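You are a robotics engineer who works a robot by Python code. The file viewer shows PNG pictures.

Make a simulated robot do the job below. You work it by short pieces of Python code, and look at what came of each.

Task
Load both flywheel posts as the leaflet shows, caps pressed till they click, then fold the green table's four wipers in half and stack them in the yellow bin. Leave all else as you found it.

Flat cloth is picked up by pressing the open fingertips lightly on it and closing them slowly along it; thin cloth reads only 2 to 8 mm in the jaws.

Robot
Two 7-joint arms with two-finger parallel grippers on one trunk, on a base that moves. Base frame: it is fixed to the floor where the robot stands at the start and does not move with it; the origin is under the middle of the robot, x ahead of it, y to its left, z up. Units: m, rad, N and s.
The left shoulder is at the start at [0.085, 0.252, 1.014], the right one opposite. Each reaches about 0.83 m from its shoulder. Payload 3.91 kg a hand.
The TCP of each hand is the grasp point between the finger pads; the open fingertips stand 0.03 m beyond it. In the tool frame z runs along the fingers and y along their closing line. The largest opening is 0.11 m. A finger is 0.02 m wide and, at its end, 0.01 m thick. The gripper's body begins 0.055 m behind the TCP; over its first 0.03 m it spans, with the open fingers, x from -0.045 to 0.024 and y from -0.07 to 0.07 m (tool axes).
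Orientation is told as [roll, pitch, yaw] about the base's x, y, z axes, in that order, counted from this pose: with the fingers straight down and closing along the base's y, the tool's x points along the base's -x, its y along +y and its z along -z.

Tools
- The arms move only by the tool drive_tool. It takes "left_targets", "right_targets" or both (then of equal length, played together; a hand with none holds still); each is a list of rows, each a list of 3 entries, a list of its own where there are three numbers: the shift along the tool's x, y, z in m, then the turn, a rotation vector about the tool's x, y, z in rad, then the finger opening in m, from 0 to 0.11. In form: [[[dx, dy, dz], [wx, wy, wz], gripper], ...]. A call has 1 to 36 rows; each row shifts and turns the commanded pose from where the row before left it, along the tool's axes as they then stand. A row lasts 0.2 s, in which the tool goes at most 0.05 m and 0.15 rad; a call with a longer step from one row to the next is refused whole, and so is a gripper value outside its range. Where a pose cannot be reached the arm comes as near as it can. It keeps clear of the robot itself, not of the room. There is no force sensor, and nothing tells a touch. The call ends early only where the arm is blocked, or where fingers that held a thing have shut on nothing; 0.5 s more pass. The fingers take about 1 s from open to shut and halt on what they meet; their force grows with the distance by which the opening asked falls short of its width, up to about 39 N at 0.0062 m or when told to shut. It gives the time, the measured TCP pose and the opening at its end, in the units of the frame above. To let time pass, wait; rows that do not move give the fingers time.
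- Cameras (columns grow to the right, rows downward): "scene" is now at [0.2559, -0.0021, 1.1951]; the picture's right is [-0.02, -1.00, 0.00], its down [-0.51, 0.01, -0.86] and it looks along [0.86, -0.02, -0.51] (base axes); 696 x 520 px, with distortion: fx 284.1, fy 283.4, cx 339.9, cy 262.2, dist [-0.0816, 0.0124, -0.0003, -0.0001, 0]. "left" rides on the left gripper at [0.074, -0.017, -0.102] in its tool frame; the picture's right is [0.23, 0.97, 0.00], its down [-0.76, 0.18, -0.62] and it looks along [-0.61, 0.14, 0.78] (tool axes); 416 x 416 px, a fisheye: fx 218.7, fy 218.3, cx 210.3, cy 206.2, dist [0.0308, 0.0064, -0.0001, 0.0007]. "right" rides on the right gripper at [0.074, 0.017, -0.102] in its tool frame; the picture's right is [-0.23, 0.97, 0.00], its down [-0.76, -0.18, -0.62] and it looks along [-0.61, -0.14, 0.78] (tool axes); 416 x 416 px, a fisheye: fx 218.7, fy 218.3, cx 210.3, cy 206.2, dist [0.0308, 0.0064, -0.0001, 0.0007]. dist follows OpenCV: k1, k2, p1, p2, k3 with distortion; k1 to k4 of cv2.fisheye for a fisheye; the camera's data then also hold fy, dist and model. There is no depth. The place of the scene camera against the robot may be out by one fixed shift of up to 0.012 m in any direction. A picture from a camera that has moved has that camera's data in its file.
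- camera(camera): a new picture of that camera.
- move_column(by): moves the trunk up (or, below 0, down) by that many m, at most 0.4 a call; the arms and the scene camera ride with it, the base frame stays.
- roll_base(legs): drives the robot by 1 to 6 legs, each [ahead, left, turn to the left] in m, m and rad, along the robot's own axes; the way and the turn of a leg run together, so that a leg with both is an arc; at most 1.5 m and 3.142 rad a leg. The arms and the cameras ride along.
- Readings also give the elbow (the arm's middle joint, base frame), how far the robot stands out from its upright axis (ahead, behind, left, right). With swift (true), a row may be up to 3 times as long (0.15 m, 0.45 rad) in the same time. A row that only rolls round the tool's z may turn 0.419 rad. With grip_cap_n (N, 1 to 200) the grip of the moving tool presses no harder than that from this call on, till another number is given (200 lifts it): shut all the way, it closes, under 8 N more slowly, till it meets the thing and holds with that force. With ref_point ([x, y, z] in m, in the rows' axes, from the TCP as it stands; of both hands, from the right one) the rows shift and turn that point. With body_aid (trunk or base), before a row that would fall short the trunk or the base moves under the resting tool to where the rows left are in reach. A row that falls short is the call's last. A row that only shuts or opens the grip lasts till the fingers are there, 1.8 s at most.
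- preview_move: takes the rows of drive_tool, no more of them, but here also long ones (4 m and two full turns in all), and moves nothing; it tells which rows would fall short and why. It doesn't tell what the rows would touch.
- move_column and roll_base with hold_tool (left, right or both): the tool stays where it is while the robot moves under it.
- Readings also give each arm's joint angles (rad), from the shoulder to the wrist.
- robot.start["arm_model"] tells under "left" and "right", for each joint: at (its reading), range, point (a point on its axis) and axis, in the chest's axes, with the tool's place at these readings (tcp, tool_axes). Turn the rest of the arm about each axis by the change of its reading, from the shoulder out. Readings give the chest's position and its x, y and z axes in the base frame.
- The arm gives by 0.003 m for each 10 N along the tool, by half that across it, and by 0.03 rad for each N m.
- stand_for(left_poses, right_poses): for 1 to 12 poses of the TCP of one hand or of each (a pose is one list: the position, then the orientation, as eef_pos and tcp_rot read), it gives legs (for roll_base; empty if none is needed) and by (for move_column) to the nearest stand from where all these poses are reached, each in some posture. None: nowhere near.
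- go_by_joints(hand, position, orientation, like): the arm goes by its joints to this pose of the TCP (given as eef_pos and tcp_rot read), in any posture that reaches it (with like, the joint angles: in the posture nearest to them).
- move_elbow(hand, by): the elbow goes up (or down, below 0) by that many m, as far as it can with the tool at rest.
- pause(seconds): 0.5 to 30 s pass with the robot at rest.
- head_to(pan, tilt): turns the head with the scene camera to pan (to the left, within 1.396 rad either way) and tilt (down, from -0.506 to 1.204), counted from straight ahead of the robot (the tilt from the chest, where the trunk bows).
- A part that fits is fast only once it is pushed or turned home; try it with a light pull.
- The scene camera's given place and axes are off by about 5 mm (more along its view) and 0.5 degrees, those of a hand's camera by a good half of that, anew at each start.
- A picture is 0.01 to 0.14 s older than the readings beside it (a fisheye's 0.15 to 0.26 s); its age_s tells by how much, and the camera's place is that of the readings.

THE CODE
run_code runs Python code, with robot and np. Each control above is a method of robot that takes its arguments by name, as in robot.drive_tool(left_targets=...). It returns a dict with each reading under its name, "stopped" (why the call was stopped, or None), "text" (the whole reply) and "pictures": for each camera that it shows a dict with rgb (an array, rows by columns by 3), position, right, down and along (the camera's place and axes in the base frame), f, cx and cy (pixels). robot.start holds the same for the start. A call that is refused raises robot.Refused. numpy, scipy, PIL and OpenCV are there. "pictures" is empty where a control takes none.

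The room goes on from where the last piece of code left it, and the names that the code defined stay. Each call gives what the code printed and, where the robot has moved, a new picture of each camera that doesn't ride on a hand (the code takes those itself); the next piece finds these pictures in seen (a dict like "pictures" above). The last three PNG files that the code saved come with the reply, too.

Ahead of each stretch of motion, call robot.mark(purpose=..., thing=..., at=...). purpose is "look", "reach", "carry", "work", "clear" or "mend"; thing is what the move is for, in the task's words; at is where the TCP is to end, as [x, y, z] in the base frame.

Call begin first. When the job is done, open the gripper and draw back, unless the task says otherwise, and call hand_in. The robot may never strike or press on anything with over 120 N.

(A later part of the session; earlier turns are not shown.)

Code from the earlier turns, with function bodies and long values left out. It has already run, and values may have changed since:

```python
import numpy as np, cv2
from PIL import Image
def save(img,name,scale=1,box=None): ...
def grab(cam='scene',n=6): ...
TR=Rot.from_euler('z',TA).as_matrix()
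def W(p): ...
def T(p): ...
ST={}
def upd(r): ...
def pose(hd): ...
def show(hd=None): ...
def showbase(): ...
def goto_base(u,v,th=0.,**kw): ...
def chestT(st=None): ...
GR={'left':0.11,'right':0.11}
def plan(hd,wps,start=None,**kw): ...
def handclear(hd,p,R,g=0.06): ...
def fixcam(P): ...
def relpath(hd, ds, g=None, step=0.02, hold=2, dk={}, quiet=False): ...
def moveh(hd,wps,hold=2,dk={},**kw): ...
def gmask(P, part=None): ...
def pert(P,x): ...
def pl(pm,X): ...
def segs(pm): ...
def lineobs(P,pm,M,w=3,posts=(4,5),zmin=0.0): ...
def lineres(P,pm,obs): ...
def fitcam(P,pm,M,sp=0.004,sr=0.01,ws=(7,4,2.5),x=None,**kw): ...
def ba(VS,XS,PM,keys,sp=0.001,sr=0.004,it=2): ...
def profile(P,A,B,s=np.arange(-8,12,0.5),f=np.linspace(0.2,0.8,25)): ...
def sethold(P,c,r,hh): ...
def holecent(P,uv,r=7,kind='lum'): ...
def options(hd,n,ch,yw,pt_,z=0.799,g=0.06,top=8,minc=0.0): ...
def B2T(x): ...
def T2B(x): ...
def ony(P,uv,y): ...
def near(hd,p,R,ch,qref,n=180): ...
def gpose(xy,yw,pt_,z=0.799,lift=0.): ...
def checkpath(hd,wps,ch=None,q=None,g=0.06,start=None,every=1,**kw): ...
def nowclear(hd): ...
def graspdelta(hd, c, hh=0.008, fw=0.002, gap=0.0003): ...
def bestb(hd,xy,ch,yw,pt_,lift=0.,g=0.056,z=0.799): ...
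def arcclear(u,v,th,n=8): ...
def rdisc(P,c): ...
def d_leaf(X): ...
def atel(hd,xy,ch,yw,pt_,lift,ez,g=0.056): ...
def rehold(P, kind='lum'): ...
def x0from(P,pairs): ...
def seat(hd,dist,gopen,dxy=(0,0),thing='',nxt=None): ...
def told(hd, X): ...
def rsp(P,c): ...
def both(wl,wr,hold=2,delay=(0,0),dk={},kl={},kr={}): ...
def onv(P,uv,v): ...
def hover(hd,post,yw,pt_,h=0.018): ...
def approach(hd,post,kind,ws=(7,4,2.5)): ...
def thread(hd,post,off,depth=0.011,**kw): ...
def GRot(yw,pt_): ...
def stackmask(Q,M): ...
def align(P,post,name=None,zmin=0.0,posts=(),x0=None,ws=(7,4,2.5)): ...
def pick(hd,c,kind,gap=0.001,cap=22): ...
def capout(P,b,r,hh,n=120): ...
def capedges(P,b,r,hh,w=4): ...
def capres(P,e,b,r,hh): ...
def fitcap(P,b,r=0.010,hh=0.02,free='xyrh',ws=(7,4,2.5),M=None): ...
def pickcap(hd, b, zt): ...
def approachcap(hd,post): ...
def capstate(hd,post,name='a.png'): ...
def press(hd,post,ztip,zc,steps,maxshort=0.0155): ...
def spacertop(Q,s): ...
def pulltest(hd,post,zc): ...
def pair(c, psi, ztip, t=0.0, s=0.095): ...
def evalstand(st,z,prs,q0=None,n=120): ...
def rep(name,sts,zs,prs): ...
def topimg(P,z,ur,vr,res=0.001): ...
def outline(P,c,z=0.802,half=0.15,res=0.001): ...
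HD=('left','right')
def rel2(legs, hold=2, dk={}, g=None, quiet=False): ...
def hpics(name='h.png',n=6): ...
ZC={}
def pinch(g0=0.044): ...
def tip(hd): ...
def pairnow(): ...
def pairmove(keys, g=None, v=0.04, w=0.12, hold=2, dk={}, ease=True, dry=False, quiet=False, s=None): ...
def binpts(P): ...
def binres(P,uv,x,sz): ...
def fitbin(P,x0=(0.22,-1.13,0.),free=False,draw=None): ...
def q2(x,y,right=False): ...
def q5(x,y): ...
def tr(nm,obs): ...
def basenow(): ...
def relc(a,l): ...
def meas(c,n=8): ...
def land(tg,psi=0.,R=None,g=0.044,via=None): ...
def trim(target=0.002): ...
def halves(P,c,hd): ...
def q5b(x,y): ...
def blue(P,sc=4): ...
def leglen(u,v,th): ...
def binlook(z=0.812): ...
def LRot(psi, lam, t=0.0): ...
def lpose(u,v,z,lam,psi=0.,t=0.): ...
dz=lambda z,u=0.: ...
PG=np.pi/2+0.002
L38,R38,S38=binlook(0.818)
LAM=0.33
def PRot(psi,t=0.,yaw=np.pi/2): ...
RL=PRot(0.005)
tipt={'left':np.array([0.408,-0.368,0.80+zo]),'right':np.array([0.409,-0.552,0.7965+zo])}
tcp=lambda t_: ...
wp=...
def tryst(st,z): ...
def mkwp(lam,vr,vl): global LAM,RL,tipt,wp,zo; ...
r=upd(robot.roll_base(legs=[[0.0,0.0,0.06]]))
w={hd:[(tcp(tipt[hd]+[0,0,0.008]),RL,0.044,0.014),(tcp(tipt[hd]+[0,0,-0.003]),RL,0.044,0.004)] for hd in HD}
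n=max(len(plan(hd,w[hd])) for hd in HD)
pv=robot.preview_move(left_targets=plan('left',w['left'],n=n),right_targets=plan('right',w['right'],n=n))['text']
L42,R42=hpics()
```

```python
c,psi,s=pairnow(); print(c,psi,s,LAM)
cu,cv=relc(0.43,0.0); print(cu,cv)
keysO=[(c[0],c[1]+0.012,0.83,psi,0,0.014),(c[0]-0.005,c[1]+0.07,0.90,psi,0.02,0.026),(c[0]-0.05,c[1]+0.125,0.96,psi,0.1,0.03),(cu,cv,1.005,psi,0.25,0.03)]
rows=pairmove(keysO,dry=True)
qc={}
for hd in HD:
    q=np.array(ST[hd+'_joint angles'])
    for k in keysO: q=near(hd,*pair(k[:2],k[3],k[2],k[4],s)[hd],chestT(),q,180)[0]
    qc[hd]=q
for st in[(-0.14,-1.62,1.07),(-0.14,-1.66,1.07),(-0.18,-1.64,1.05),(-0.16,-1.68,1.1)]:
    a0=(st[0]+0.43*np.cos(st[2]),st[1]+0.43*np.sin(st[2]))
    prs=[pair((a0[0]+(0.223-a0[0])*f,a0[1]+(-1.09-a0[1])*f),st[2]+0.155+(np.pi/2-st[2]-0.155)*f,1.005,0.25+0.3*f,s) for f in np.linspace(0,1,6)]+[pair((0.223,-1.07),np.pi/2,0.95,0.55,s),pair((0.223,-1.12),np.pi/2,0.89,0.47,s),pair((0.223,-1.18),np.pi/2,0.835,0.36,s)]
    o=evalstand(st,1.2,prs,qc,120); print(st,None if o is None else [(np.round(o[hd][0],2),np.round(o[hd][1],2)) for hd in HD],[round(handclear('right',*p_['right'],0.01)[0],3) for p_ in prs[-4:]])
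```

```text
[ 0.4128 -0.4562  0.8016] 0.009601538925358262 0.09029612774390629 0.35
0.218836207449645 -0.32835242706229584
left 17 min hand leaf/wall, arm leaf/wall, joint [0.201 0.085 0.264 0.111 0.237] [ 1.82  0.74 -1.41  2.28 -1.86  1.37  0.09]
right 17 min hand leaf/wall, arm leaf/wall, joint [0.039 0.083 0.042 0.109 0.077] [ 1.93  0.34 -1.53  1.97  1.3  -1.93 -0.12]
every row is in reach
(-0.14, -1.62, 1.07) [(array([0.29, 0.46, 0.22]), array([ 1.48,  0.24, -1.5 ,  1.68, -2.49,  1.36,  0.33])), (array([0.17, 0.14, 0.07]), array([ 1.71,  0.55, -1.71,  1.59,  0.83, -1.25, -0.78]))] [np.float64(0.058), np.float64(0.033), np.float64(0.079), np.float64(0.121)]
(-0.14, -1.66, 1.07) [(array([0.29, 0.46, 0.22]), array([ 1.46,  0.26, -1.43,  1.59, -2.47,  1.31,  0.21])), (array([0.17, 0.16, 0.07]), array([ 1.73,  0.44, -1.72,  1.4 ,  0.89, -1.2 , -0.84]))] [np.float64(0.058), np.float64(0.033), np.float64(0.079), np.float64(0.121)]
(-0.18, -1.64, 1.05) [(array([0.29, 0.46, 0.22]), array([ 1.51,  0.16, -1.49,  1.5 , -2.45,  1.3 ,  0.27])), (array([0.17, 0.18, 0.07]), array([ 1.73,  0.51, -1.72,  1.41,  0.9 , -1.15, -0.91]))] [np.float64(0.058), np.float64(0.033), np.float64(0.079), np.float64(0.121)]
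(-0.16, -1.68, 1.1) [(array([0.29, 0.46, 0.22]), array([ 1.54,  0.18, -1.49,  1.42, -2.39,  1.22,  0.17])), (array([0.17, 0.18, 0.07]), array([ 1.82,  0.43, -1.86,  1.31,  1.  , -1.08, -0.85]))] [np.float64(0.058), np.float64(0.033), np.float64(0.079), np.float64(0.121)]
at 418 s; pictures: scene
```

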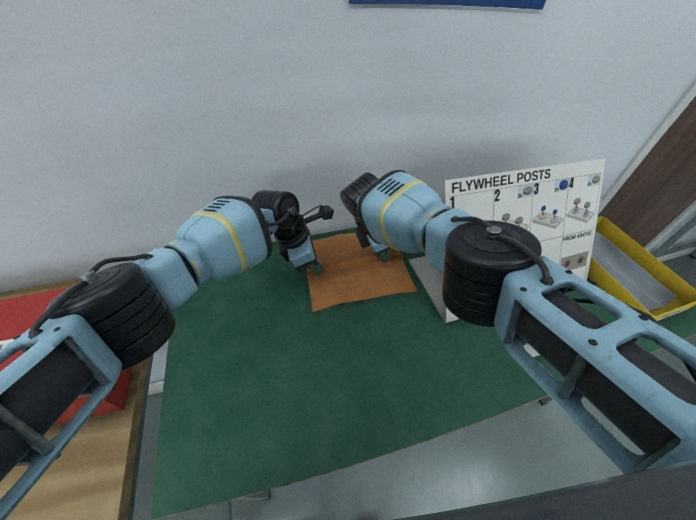

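```python
cu,cv=relc(0.445,0.0)
keysO[-1]=(cu,cv,1.003,psi,0.35,0.03)
robot.mark(purpose='work',thing='fold the orange wiper in half',at=W([cu,cv-0.08,1.03]).tolist())
pairmove(keysO,hold=3); nowclear('right')
L43,R43=hpics()
S43=grab('scene',8); save(S43['rgb'],'s.png',5,(170,150,430,380))
print(leglen(-0.15,-1.635,1.07)); arcclear(-0.15,-1.635,1.07,12)
```

```text
left T [ 0.2232 -0.2309  1.0271] rpy [-0.366  0.325  1.46 ] open 0.002 elbow [0.1697 0.1357 1.138 ] q [1.696, 0.709, -1.314, 2.285, -2.011, 1.454, 0.061]
right T [ 0.2243 -0.412   1.0275] rpy [-0.37   0.325  1.455] open 0.002 elbow [ 0.106  -0.6481  1.238 ] q [2.082, 0.349, -1.723, 2.0, 1.295, -1.745, -0.038]
clear arm [0.23  0.356 0.248] hand [0.176 0.29 ]
1.4628047675830351
[-0.27 -0.37] -0.05 [0.2 0.7] [ 0.16 -0.29  1.03] 0.309 0.419 [ 0.18 -0.47  1.03] 0.152 0.244
[-0.32 -0.48] 0.05 [0.25 0.62] [ 0.1  -0.36  1.03] 0.279 0.41 [ 0.14 -0.54  1.03] 0.152 0.266
[-0.35 -0.6 ] 0.15 [0.27 0.53] [ 0.05 -0.44  1.03] 0.265 0.408 [ 0.1  -0.61  1.03] 0.175 0.29
[-0.38 -0.71] 0.25 [0.28 0.45] [ 0.   -0.52  1.03] 0.268 0.417 [ 0.07 -0.68  1.03] 0.197 0.296
[-0.39 -0.84] 0.36 [0.27 0.36] [-0.03 -0.6   1.03] 0.289 0.437 [ 0.05 -0.76  1.03] 0.213 0.289
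[-0.39 -0.96] 0.46 [0.26 0.28] [-0.06 -0.69  1.03] 0.312 0.462 [ 0.04 -0.83  1.03] 0.222 0.285
[-0.38 -1.08] 0.56 [0.23 0.2 ] [-0.08 -0.77  1.03] 0.328 0.478 [ 0.04 -0.91  1.03] 0.226 0.29
[-0.36 -1.2 ] 0.66 [0.2  0.14] [-0.09 -0.86  1.03] 0.335 0.487 [ 0.04 -0.99  1.03] 0.222 0.304
[-0.32 -1.32] 0.76 [0.19 0.1 ] [-0.09 -0.96  1.03] 0.336 0.486 [ 0.06 -1.06  1.03] 0.216 0.311
[-0.28 -1.43] 0.87 [0.22 0.12] [-0.08 -1.05  1.03] 0.329 0.479 [ 0.08 -1.14  1.03] 0.226 0.298
[-0.22 -1.53] 0.97 [0.26 0.15] [-0.06 -1.13  1.03] 0.33 0.479 [ 0.1  -1.21  1.03] 0.251 0.249
[-0.15 -1.64] 1.07 [0.31 0.2 ] [-0.03 -1.22  1.03] 0.347 0.489 [ 0.14 -1.28  1.03] 0.286 0.194
at 424 s; pictures: scene, h.png, s.png
```

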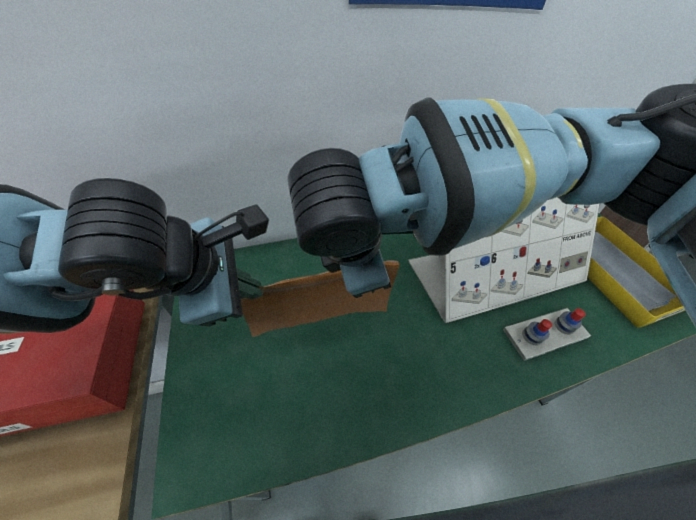

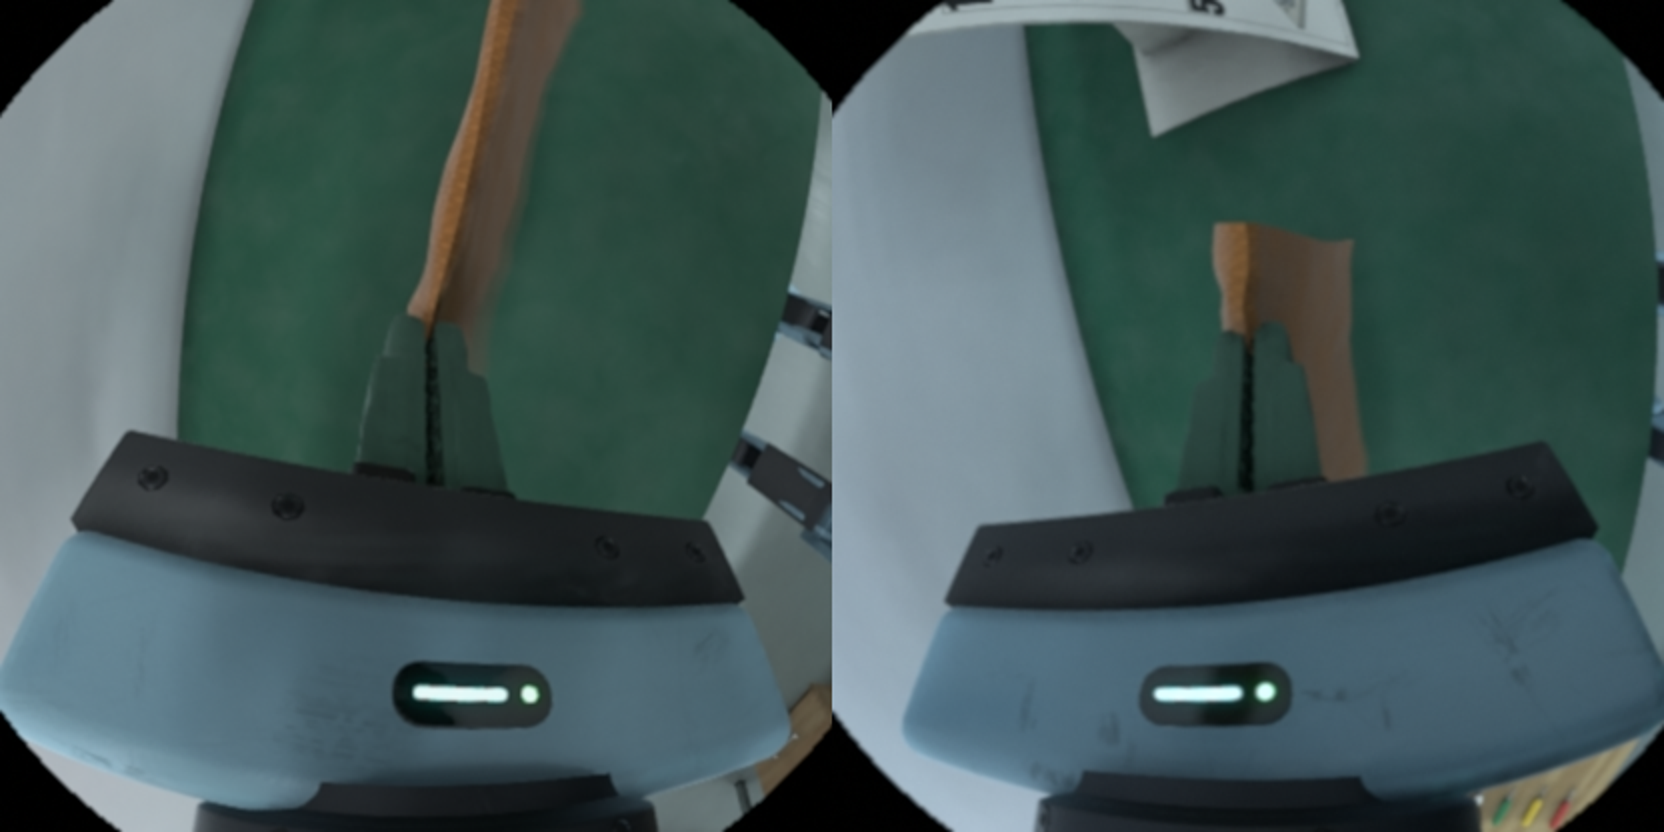

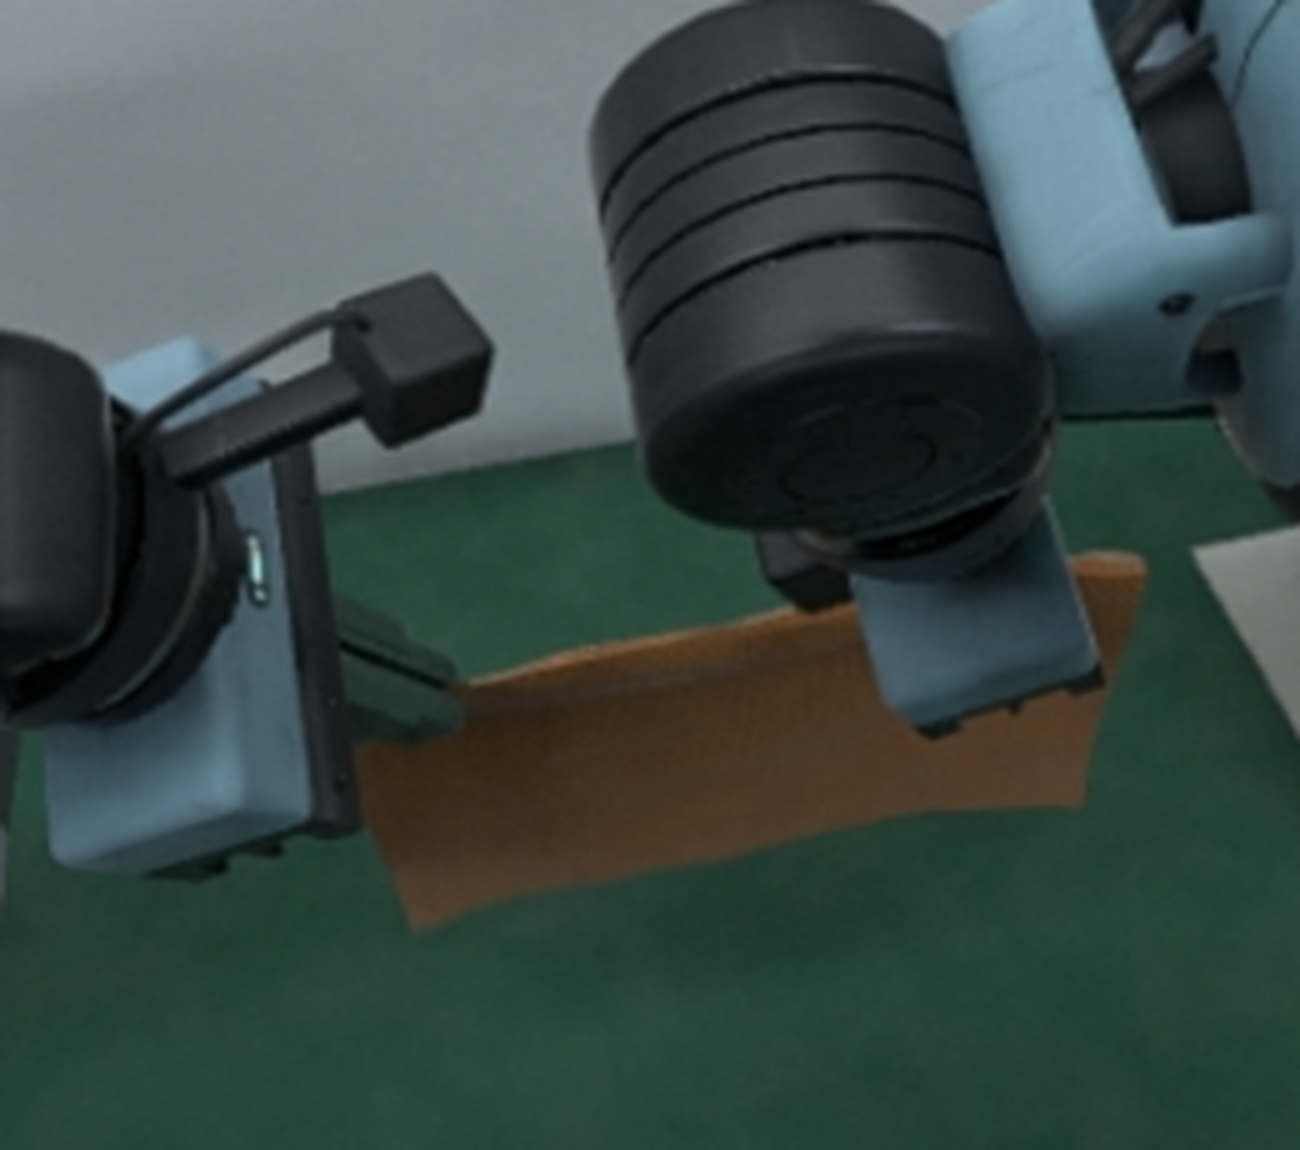

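```python
robot.mark(purpose='carry',thing='folded orange wiper to the yellow bin',at=W([0.30,-1.19,0.862]).tolist())
r=goto_base(-0.15,-1.635,1.07); show(); nowclear('right')
S44=grab('scene',8); L44,R44=hpics()
for P in(S44,L44,R44): fitbin(P,x0=(0.223,-1.134,0.01))
keys=[(0.205,-1.125,1.01,PG-0.06,0.5,0.033),(0.222,-1.085,0.992,PG,0.55,0.02)]
lay=[(0.222,-1.07,0.958,PG,0.55,0.016),(0.222,-1.07,0.948,PG,0.55,0.008),(0.222,-1.082,0.937,PG,0.53,0.01),(0.222,-1.128,0.891,PG,0.48,0.013),(0.222,-1.166,0.853,PG,0.42,0.013),(0.222,-1.182,0.838,PG,0.4,0.009)]
rows=pairmove(keys+lay,dry=True)
```

```text
stopped None
base [-0.1603 -1.6229  0.    ] 1.068 chest [-0.1509 -1.5975  1.2004] [ 0.2117  0.9125 -0.3501] [-0.451, 0.063] [0.48, 0.28, 0.52, 0.39]
left T [-0.0412 -1.2099  1.0266] rpy [-0.366  0.323  2.673] open 0.002 elbow [-0.4044 -1.1326  1.1379] q [1.696, 0.71, -1.314, 2.285, -2.011, 1.452, 0.059]
right T [ 0.1285 -1.2716  1.0273] rpy [-0.37   0.325  2.67 ] open 0.002 elbow [ 0.3088 -1.4651  1.2379] q [2.082, 0.349, -1.723, 2.0, 1.293, -1.745, -0.038]
clear arm [0.37  0.203 0.248] hand [0.282 0.394]
bin [ 0.2172 -1.1226  0.0041] n 75 inl 66 med 0.59
bin [ 0.2287 -1.1393  0.0153] n 47 inl 44 med 0.36
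bin [ 0.216  -1.1351  0.0146] n 121 inl 92 med 0.99
left 29 min hand leaf/wall, arm leaf/wall, joint [0.139 0.385 0.29  0.466 0.264] [ 1.51  0.17 -1.57  1.59 -2.48  1.33  0.37]
right 29 min hand leaf/wall, arm leaf/wall, joint [0.028 0.205 0.167 0.156 0.3  ] [ 1.77  0.57 -1.84  1.56  0.87 -1.12 -0.75]
every row is in reach
at 437 s; pictures: scene, h.png
```

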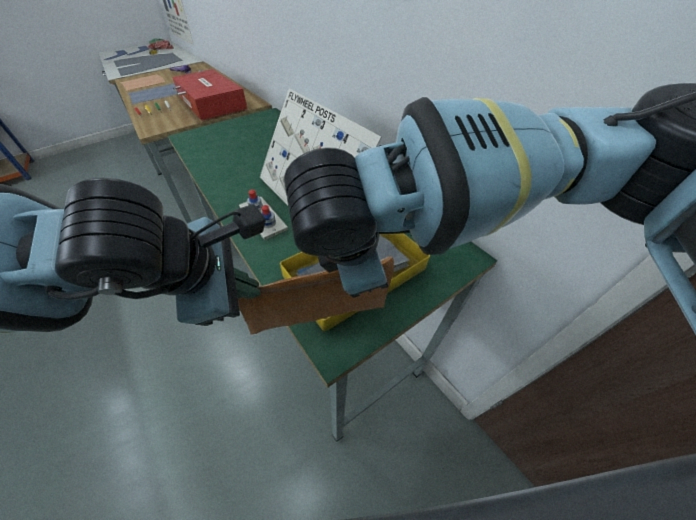

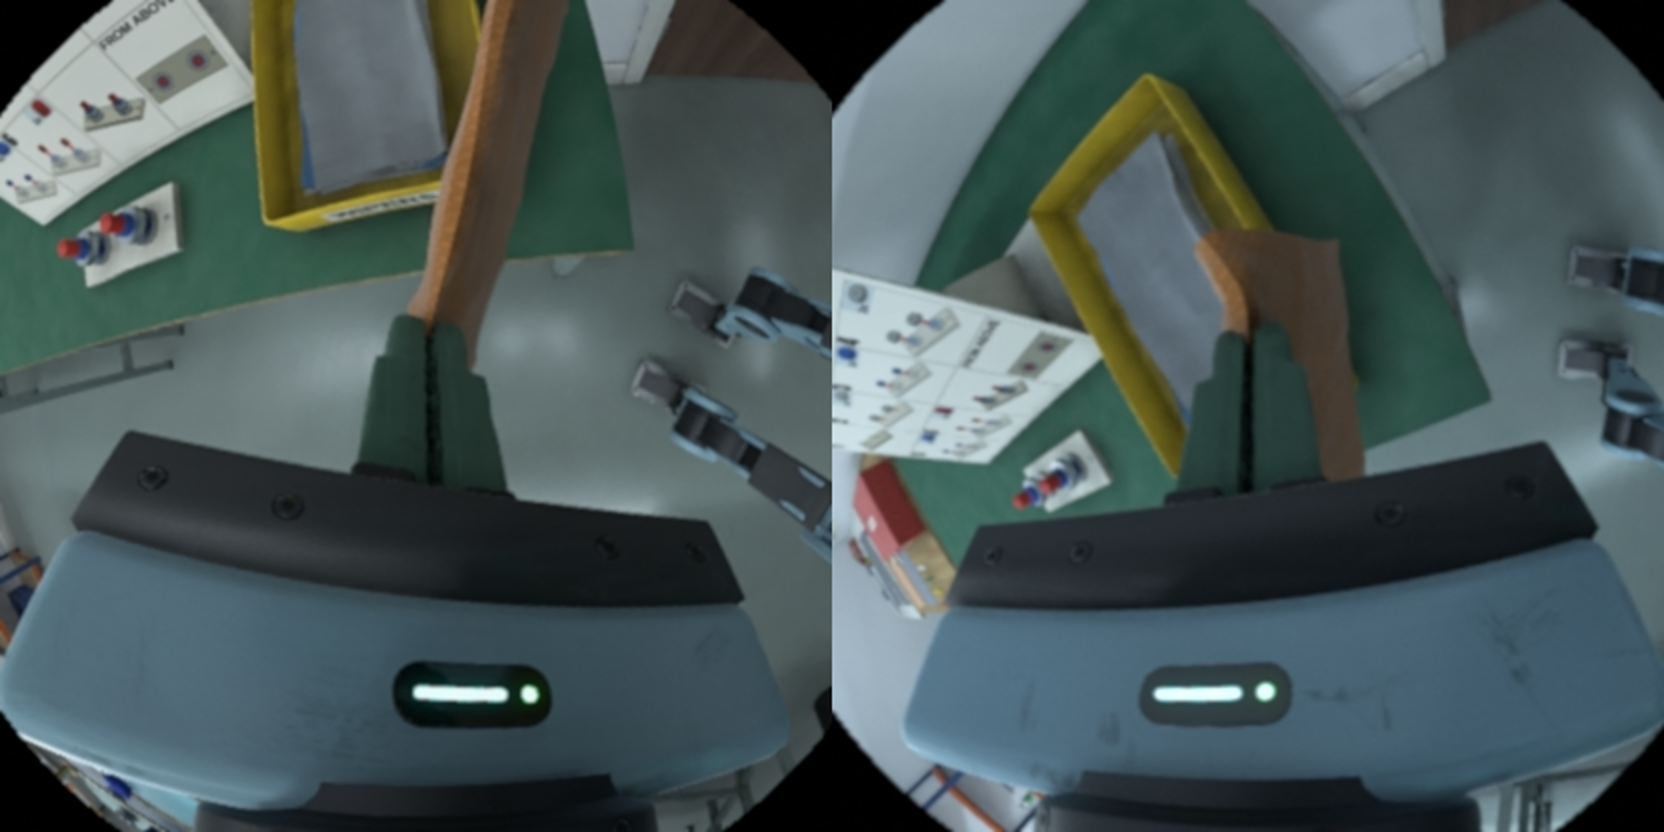

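```python
pairmove(keys,hold=3); nowclear('right')
L45,R45=hpics(n=8); S45=grab('scene',8); save(S45['rgb'],'s.png',5,(220,130,460,370))
print(tip('left'),tip('right'))
# height of the grey wiper's corners, from two views of the same hand camera
tr('grey near right',[(R38,q2(1276,166,1)),(R44,q2(1156,131,1))])
tr('grey far right',[(R38,q2(1090,225,1)),(R44,q2(1078,213,1))])
tr('grey far left',[(L38,q2(293,259)),(L44,q2(316,193))])
```

```text
left T [ 0.1213 -1.1004  1.0161] rpy [-0.576   0.3     2.9582] open 0.002 elbow [-0.2477 -1.1492  1.141 ] q [1.758, 0.239, -1.421, 1.567, -2.337, 1.44, 0.154]
right T [ 0.3022 -1.1     1.0164] rpy [-0.578   0.297   2.9582] open 0.002 elbow [ 0.3311 -1.4849  1.2092] q [2.0, 0.44, -1.759, 1.365, 1.07, -1.129, -0.89]
clear arm [0.193 0.181 0.246] hand [0.055 0.204]
[ 0.1316 -1.0857  0.9921] [ 0.3125 -1.0852  0.9924]
grey near right [ 0.3523 -1.19    0.8072] [array([-0.1,  0.1]), array([ 0.1, -0.1])]
grey far right [ 0.3508 -1.0688  0.8101] [array([ 1.7, -1.1]), array([-1. ,  0.8])]
grey far left [ 0.0939 -1.0797  0.8184] [array([ 0.2, -0. ]), array([-0.2,  0. ])]
at 441 s; pictures: scene, h.png, s.png
```

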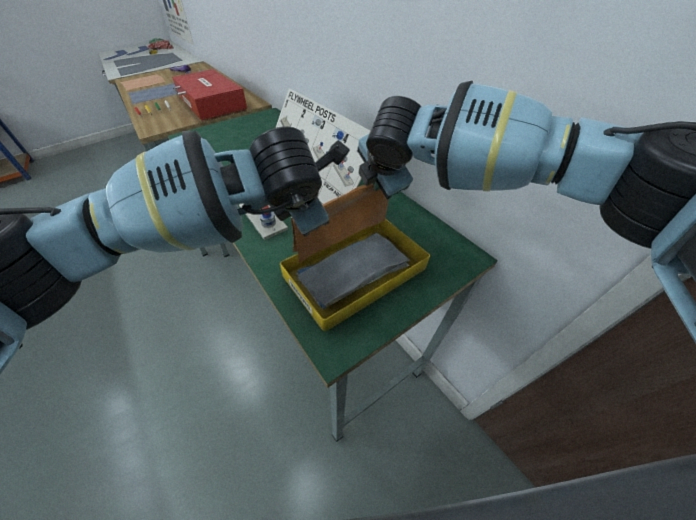

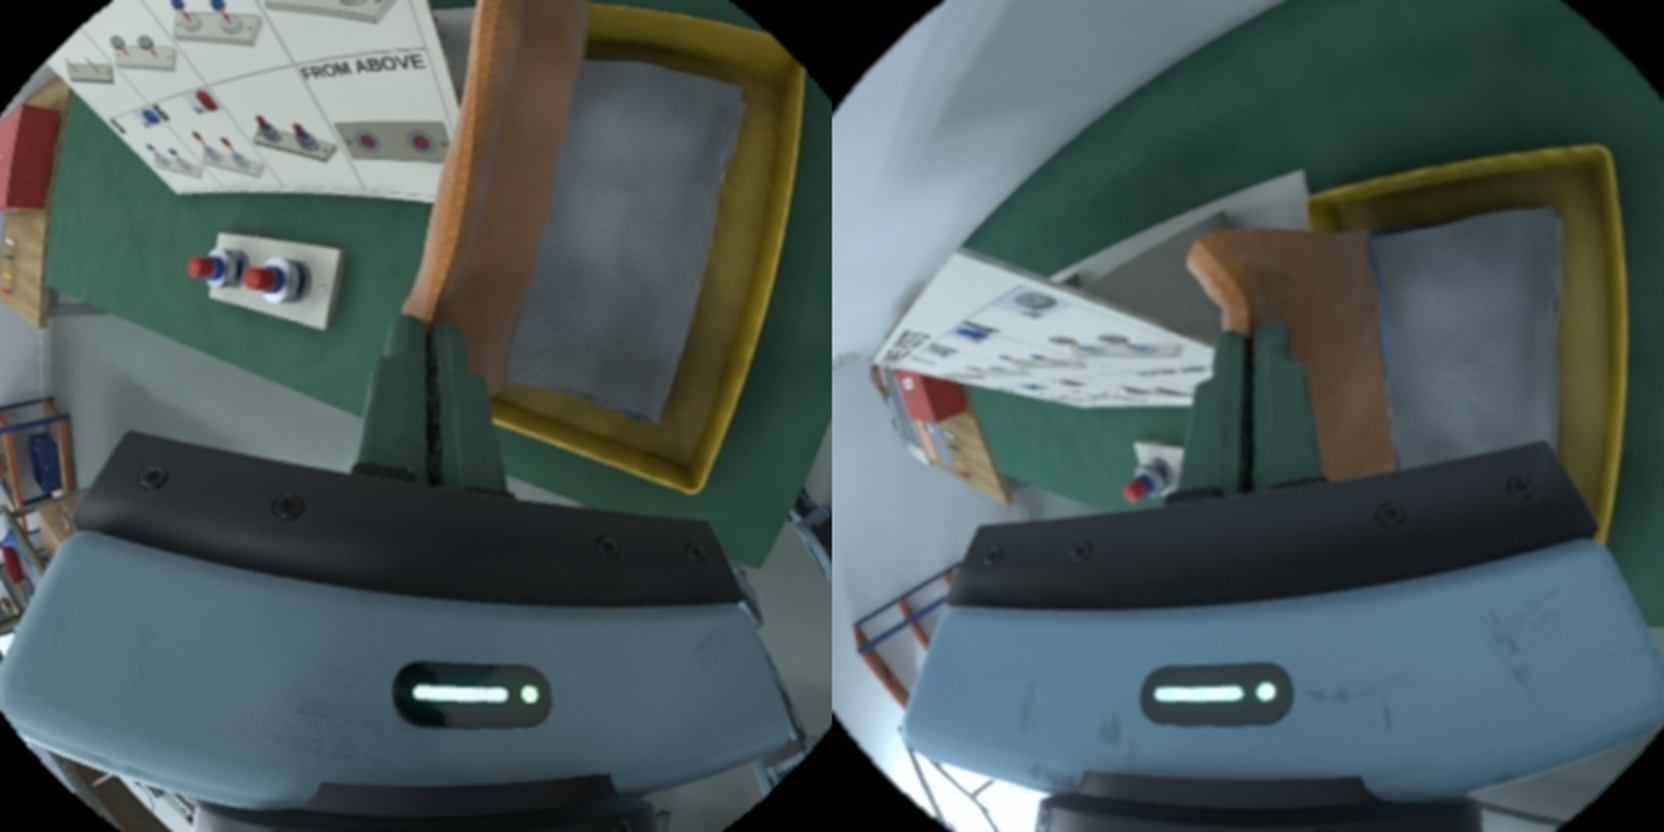

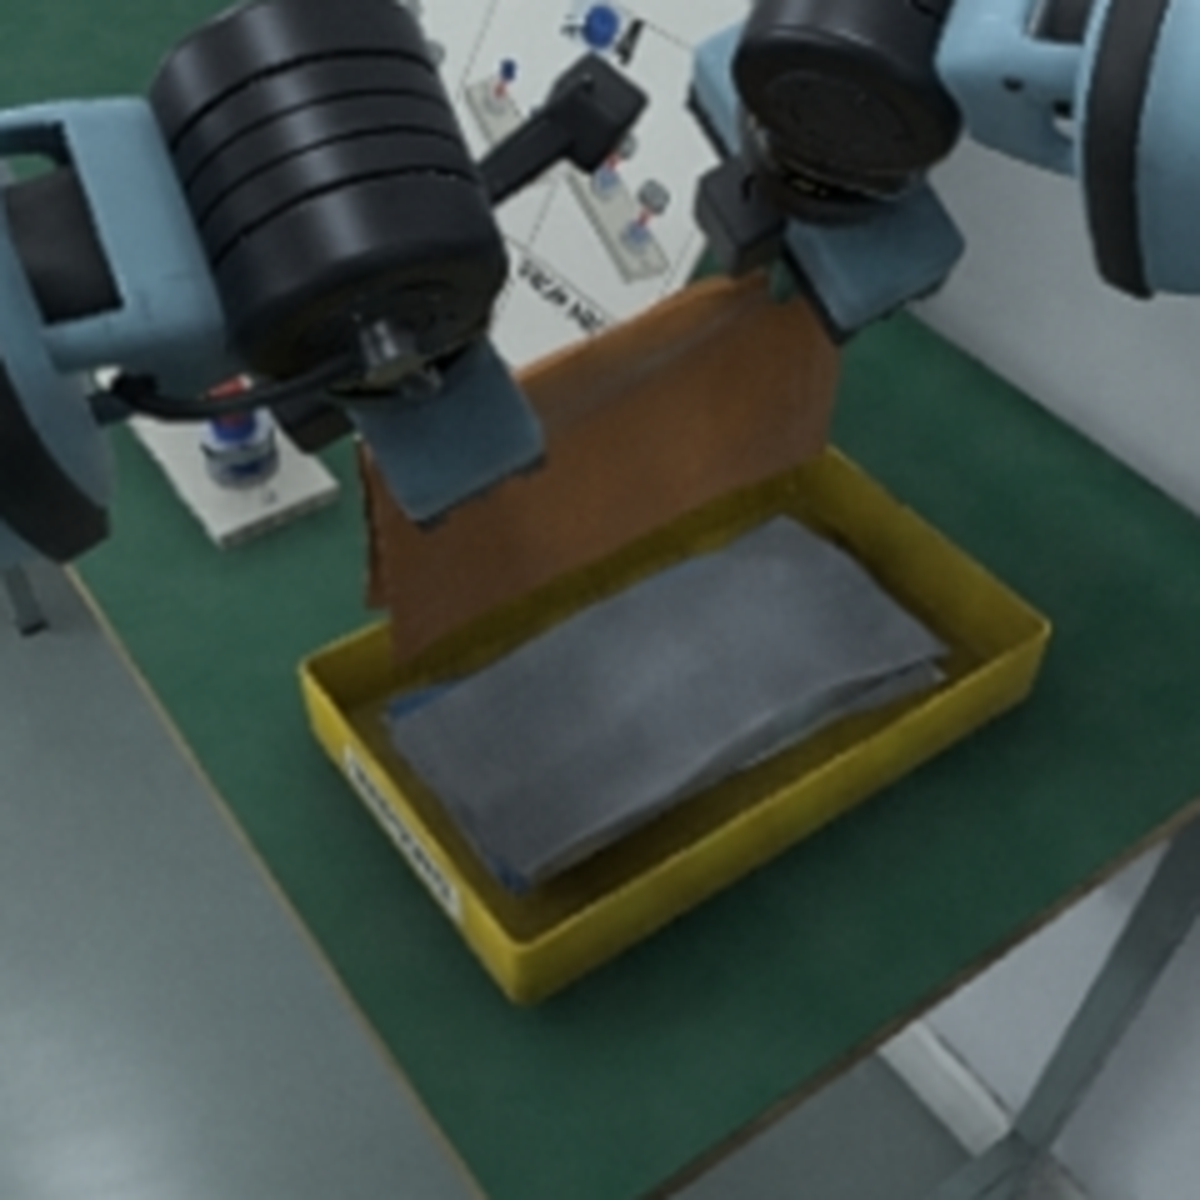

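```python
lay=[(0.222,-1.068,0.957,PG,0.56,0.016),(0.222,-1.068,0.947,PG,0.56,0.008),(0.222,-1.081,0.936,PG,0.54,0.01),(0.222,-1.128,0.889,PG,0.49,0.013),(0.222,-1.167,0.851,PG,0.44,0.013),(0.222,-1.183,0.837,PG,0.42,0.009)]
pairmove(lay,hold=2); print(tip('left'),tip('right'))
L46,R46,S46=binlook(0.824)
```

```text
left T [ 0.1207 -1.1942  0.8629] rpy [-0.452   0.318   2.9872] open 0.002 elbow [-0.2395 -1.1818  1.054 ] q [1.497, 0.171, -1.566, 1.6, -2.522, 1.346, 0.372]
right T [ 0.3016 -1.1946  0.8624] rpy [-0.449   0.32    2.9892] open 0.002 elbow [ 0.357  -1.5257  1.1439] q [1.792, 0.578, -1.887, 1.583, 0.85, -1.089, -0.693]
[ 0.1311 -1.1825  0.8373] [ 0.312  -1.1831  0.8367]
at 445 s; pictures: scene, h.png, s.png, a.png
```

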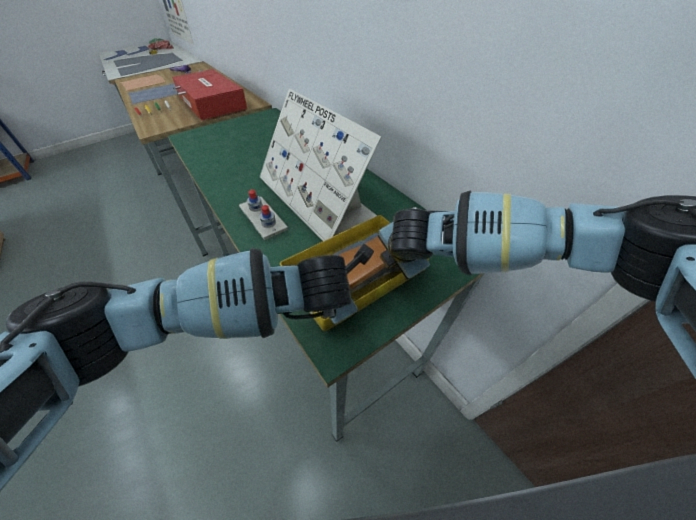

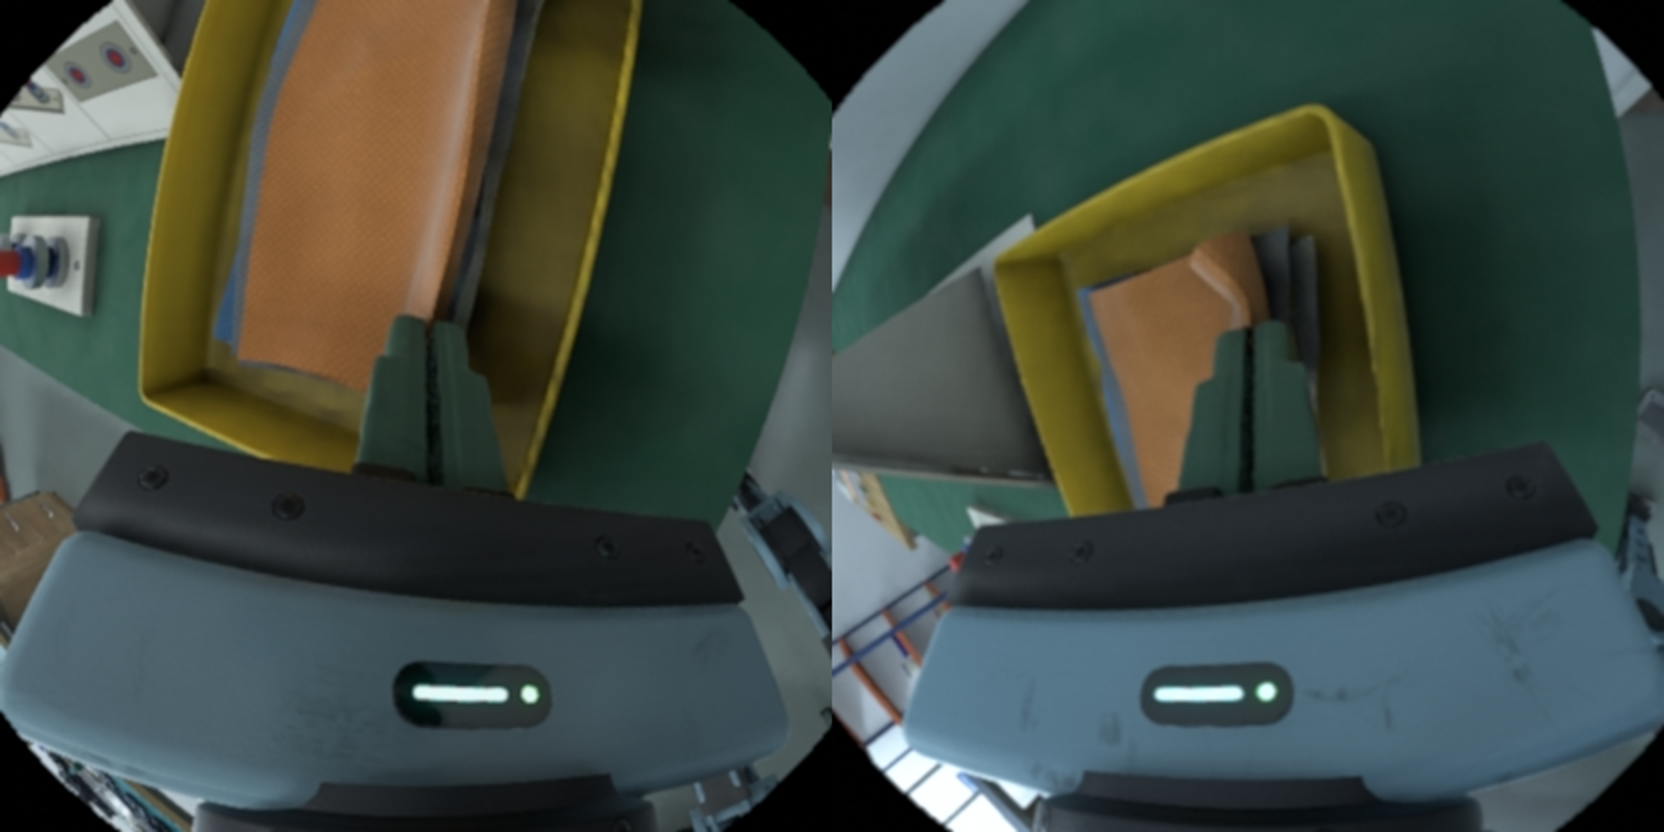

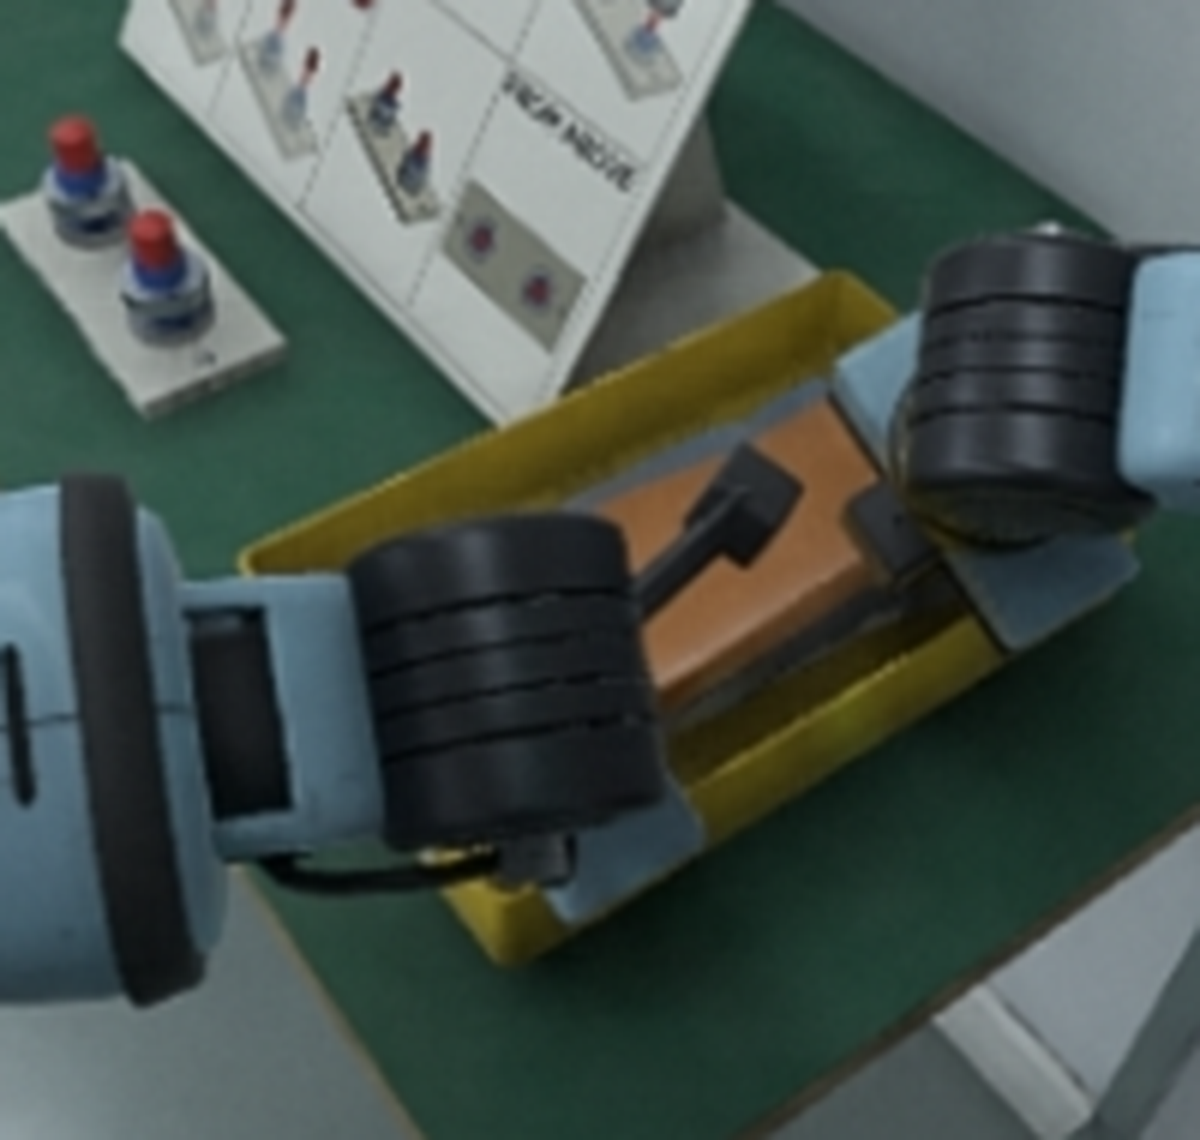

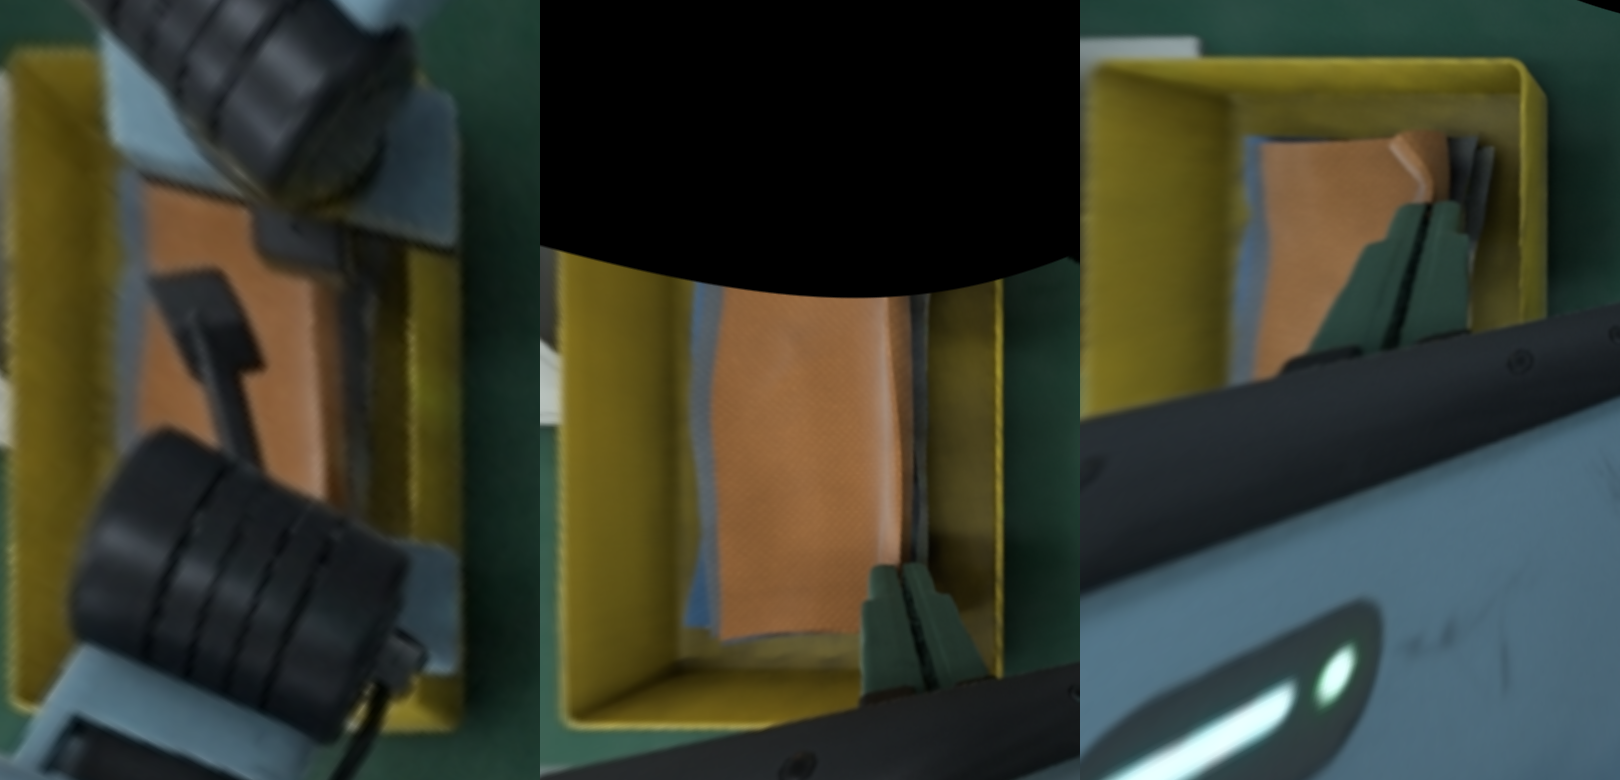

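```python
print(pairnow(), [tip(h) for h in HD], GR)
binlook(0.824)
```

```text
(array([ 0.2215, -1.1828,  0.837 ]), np.float64(1.5678296431615468), np.float64(0.0904728825464813)) [array([ 0.1311, -1.1825,  0.8373]), array([ 0.312 , -1.1831,  0.8367])] {'left': 0.0, 'right': 0.0}
at 445 s; pictures: h.png, s.png, a.png
```

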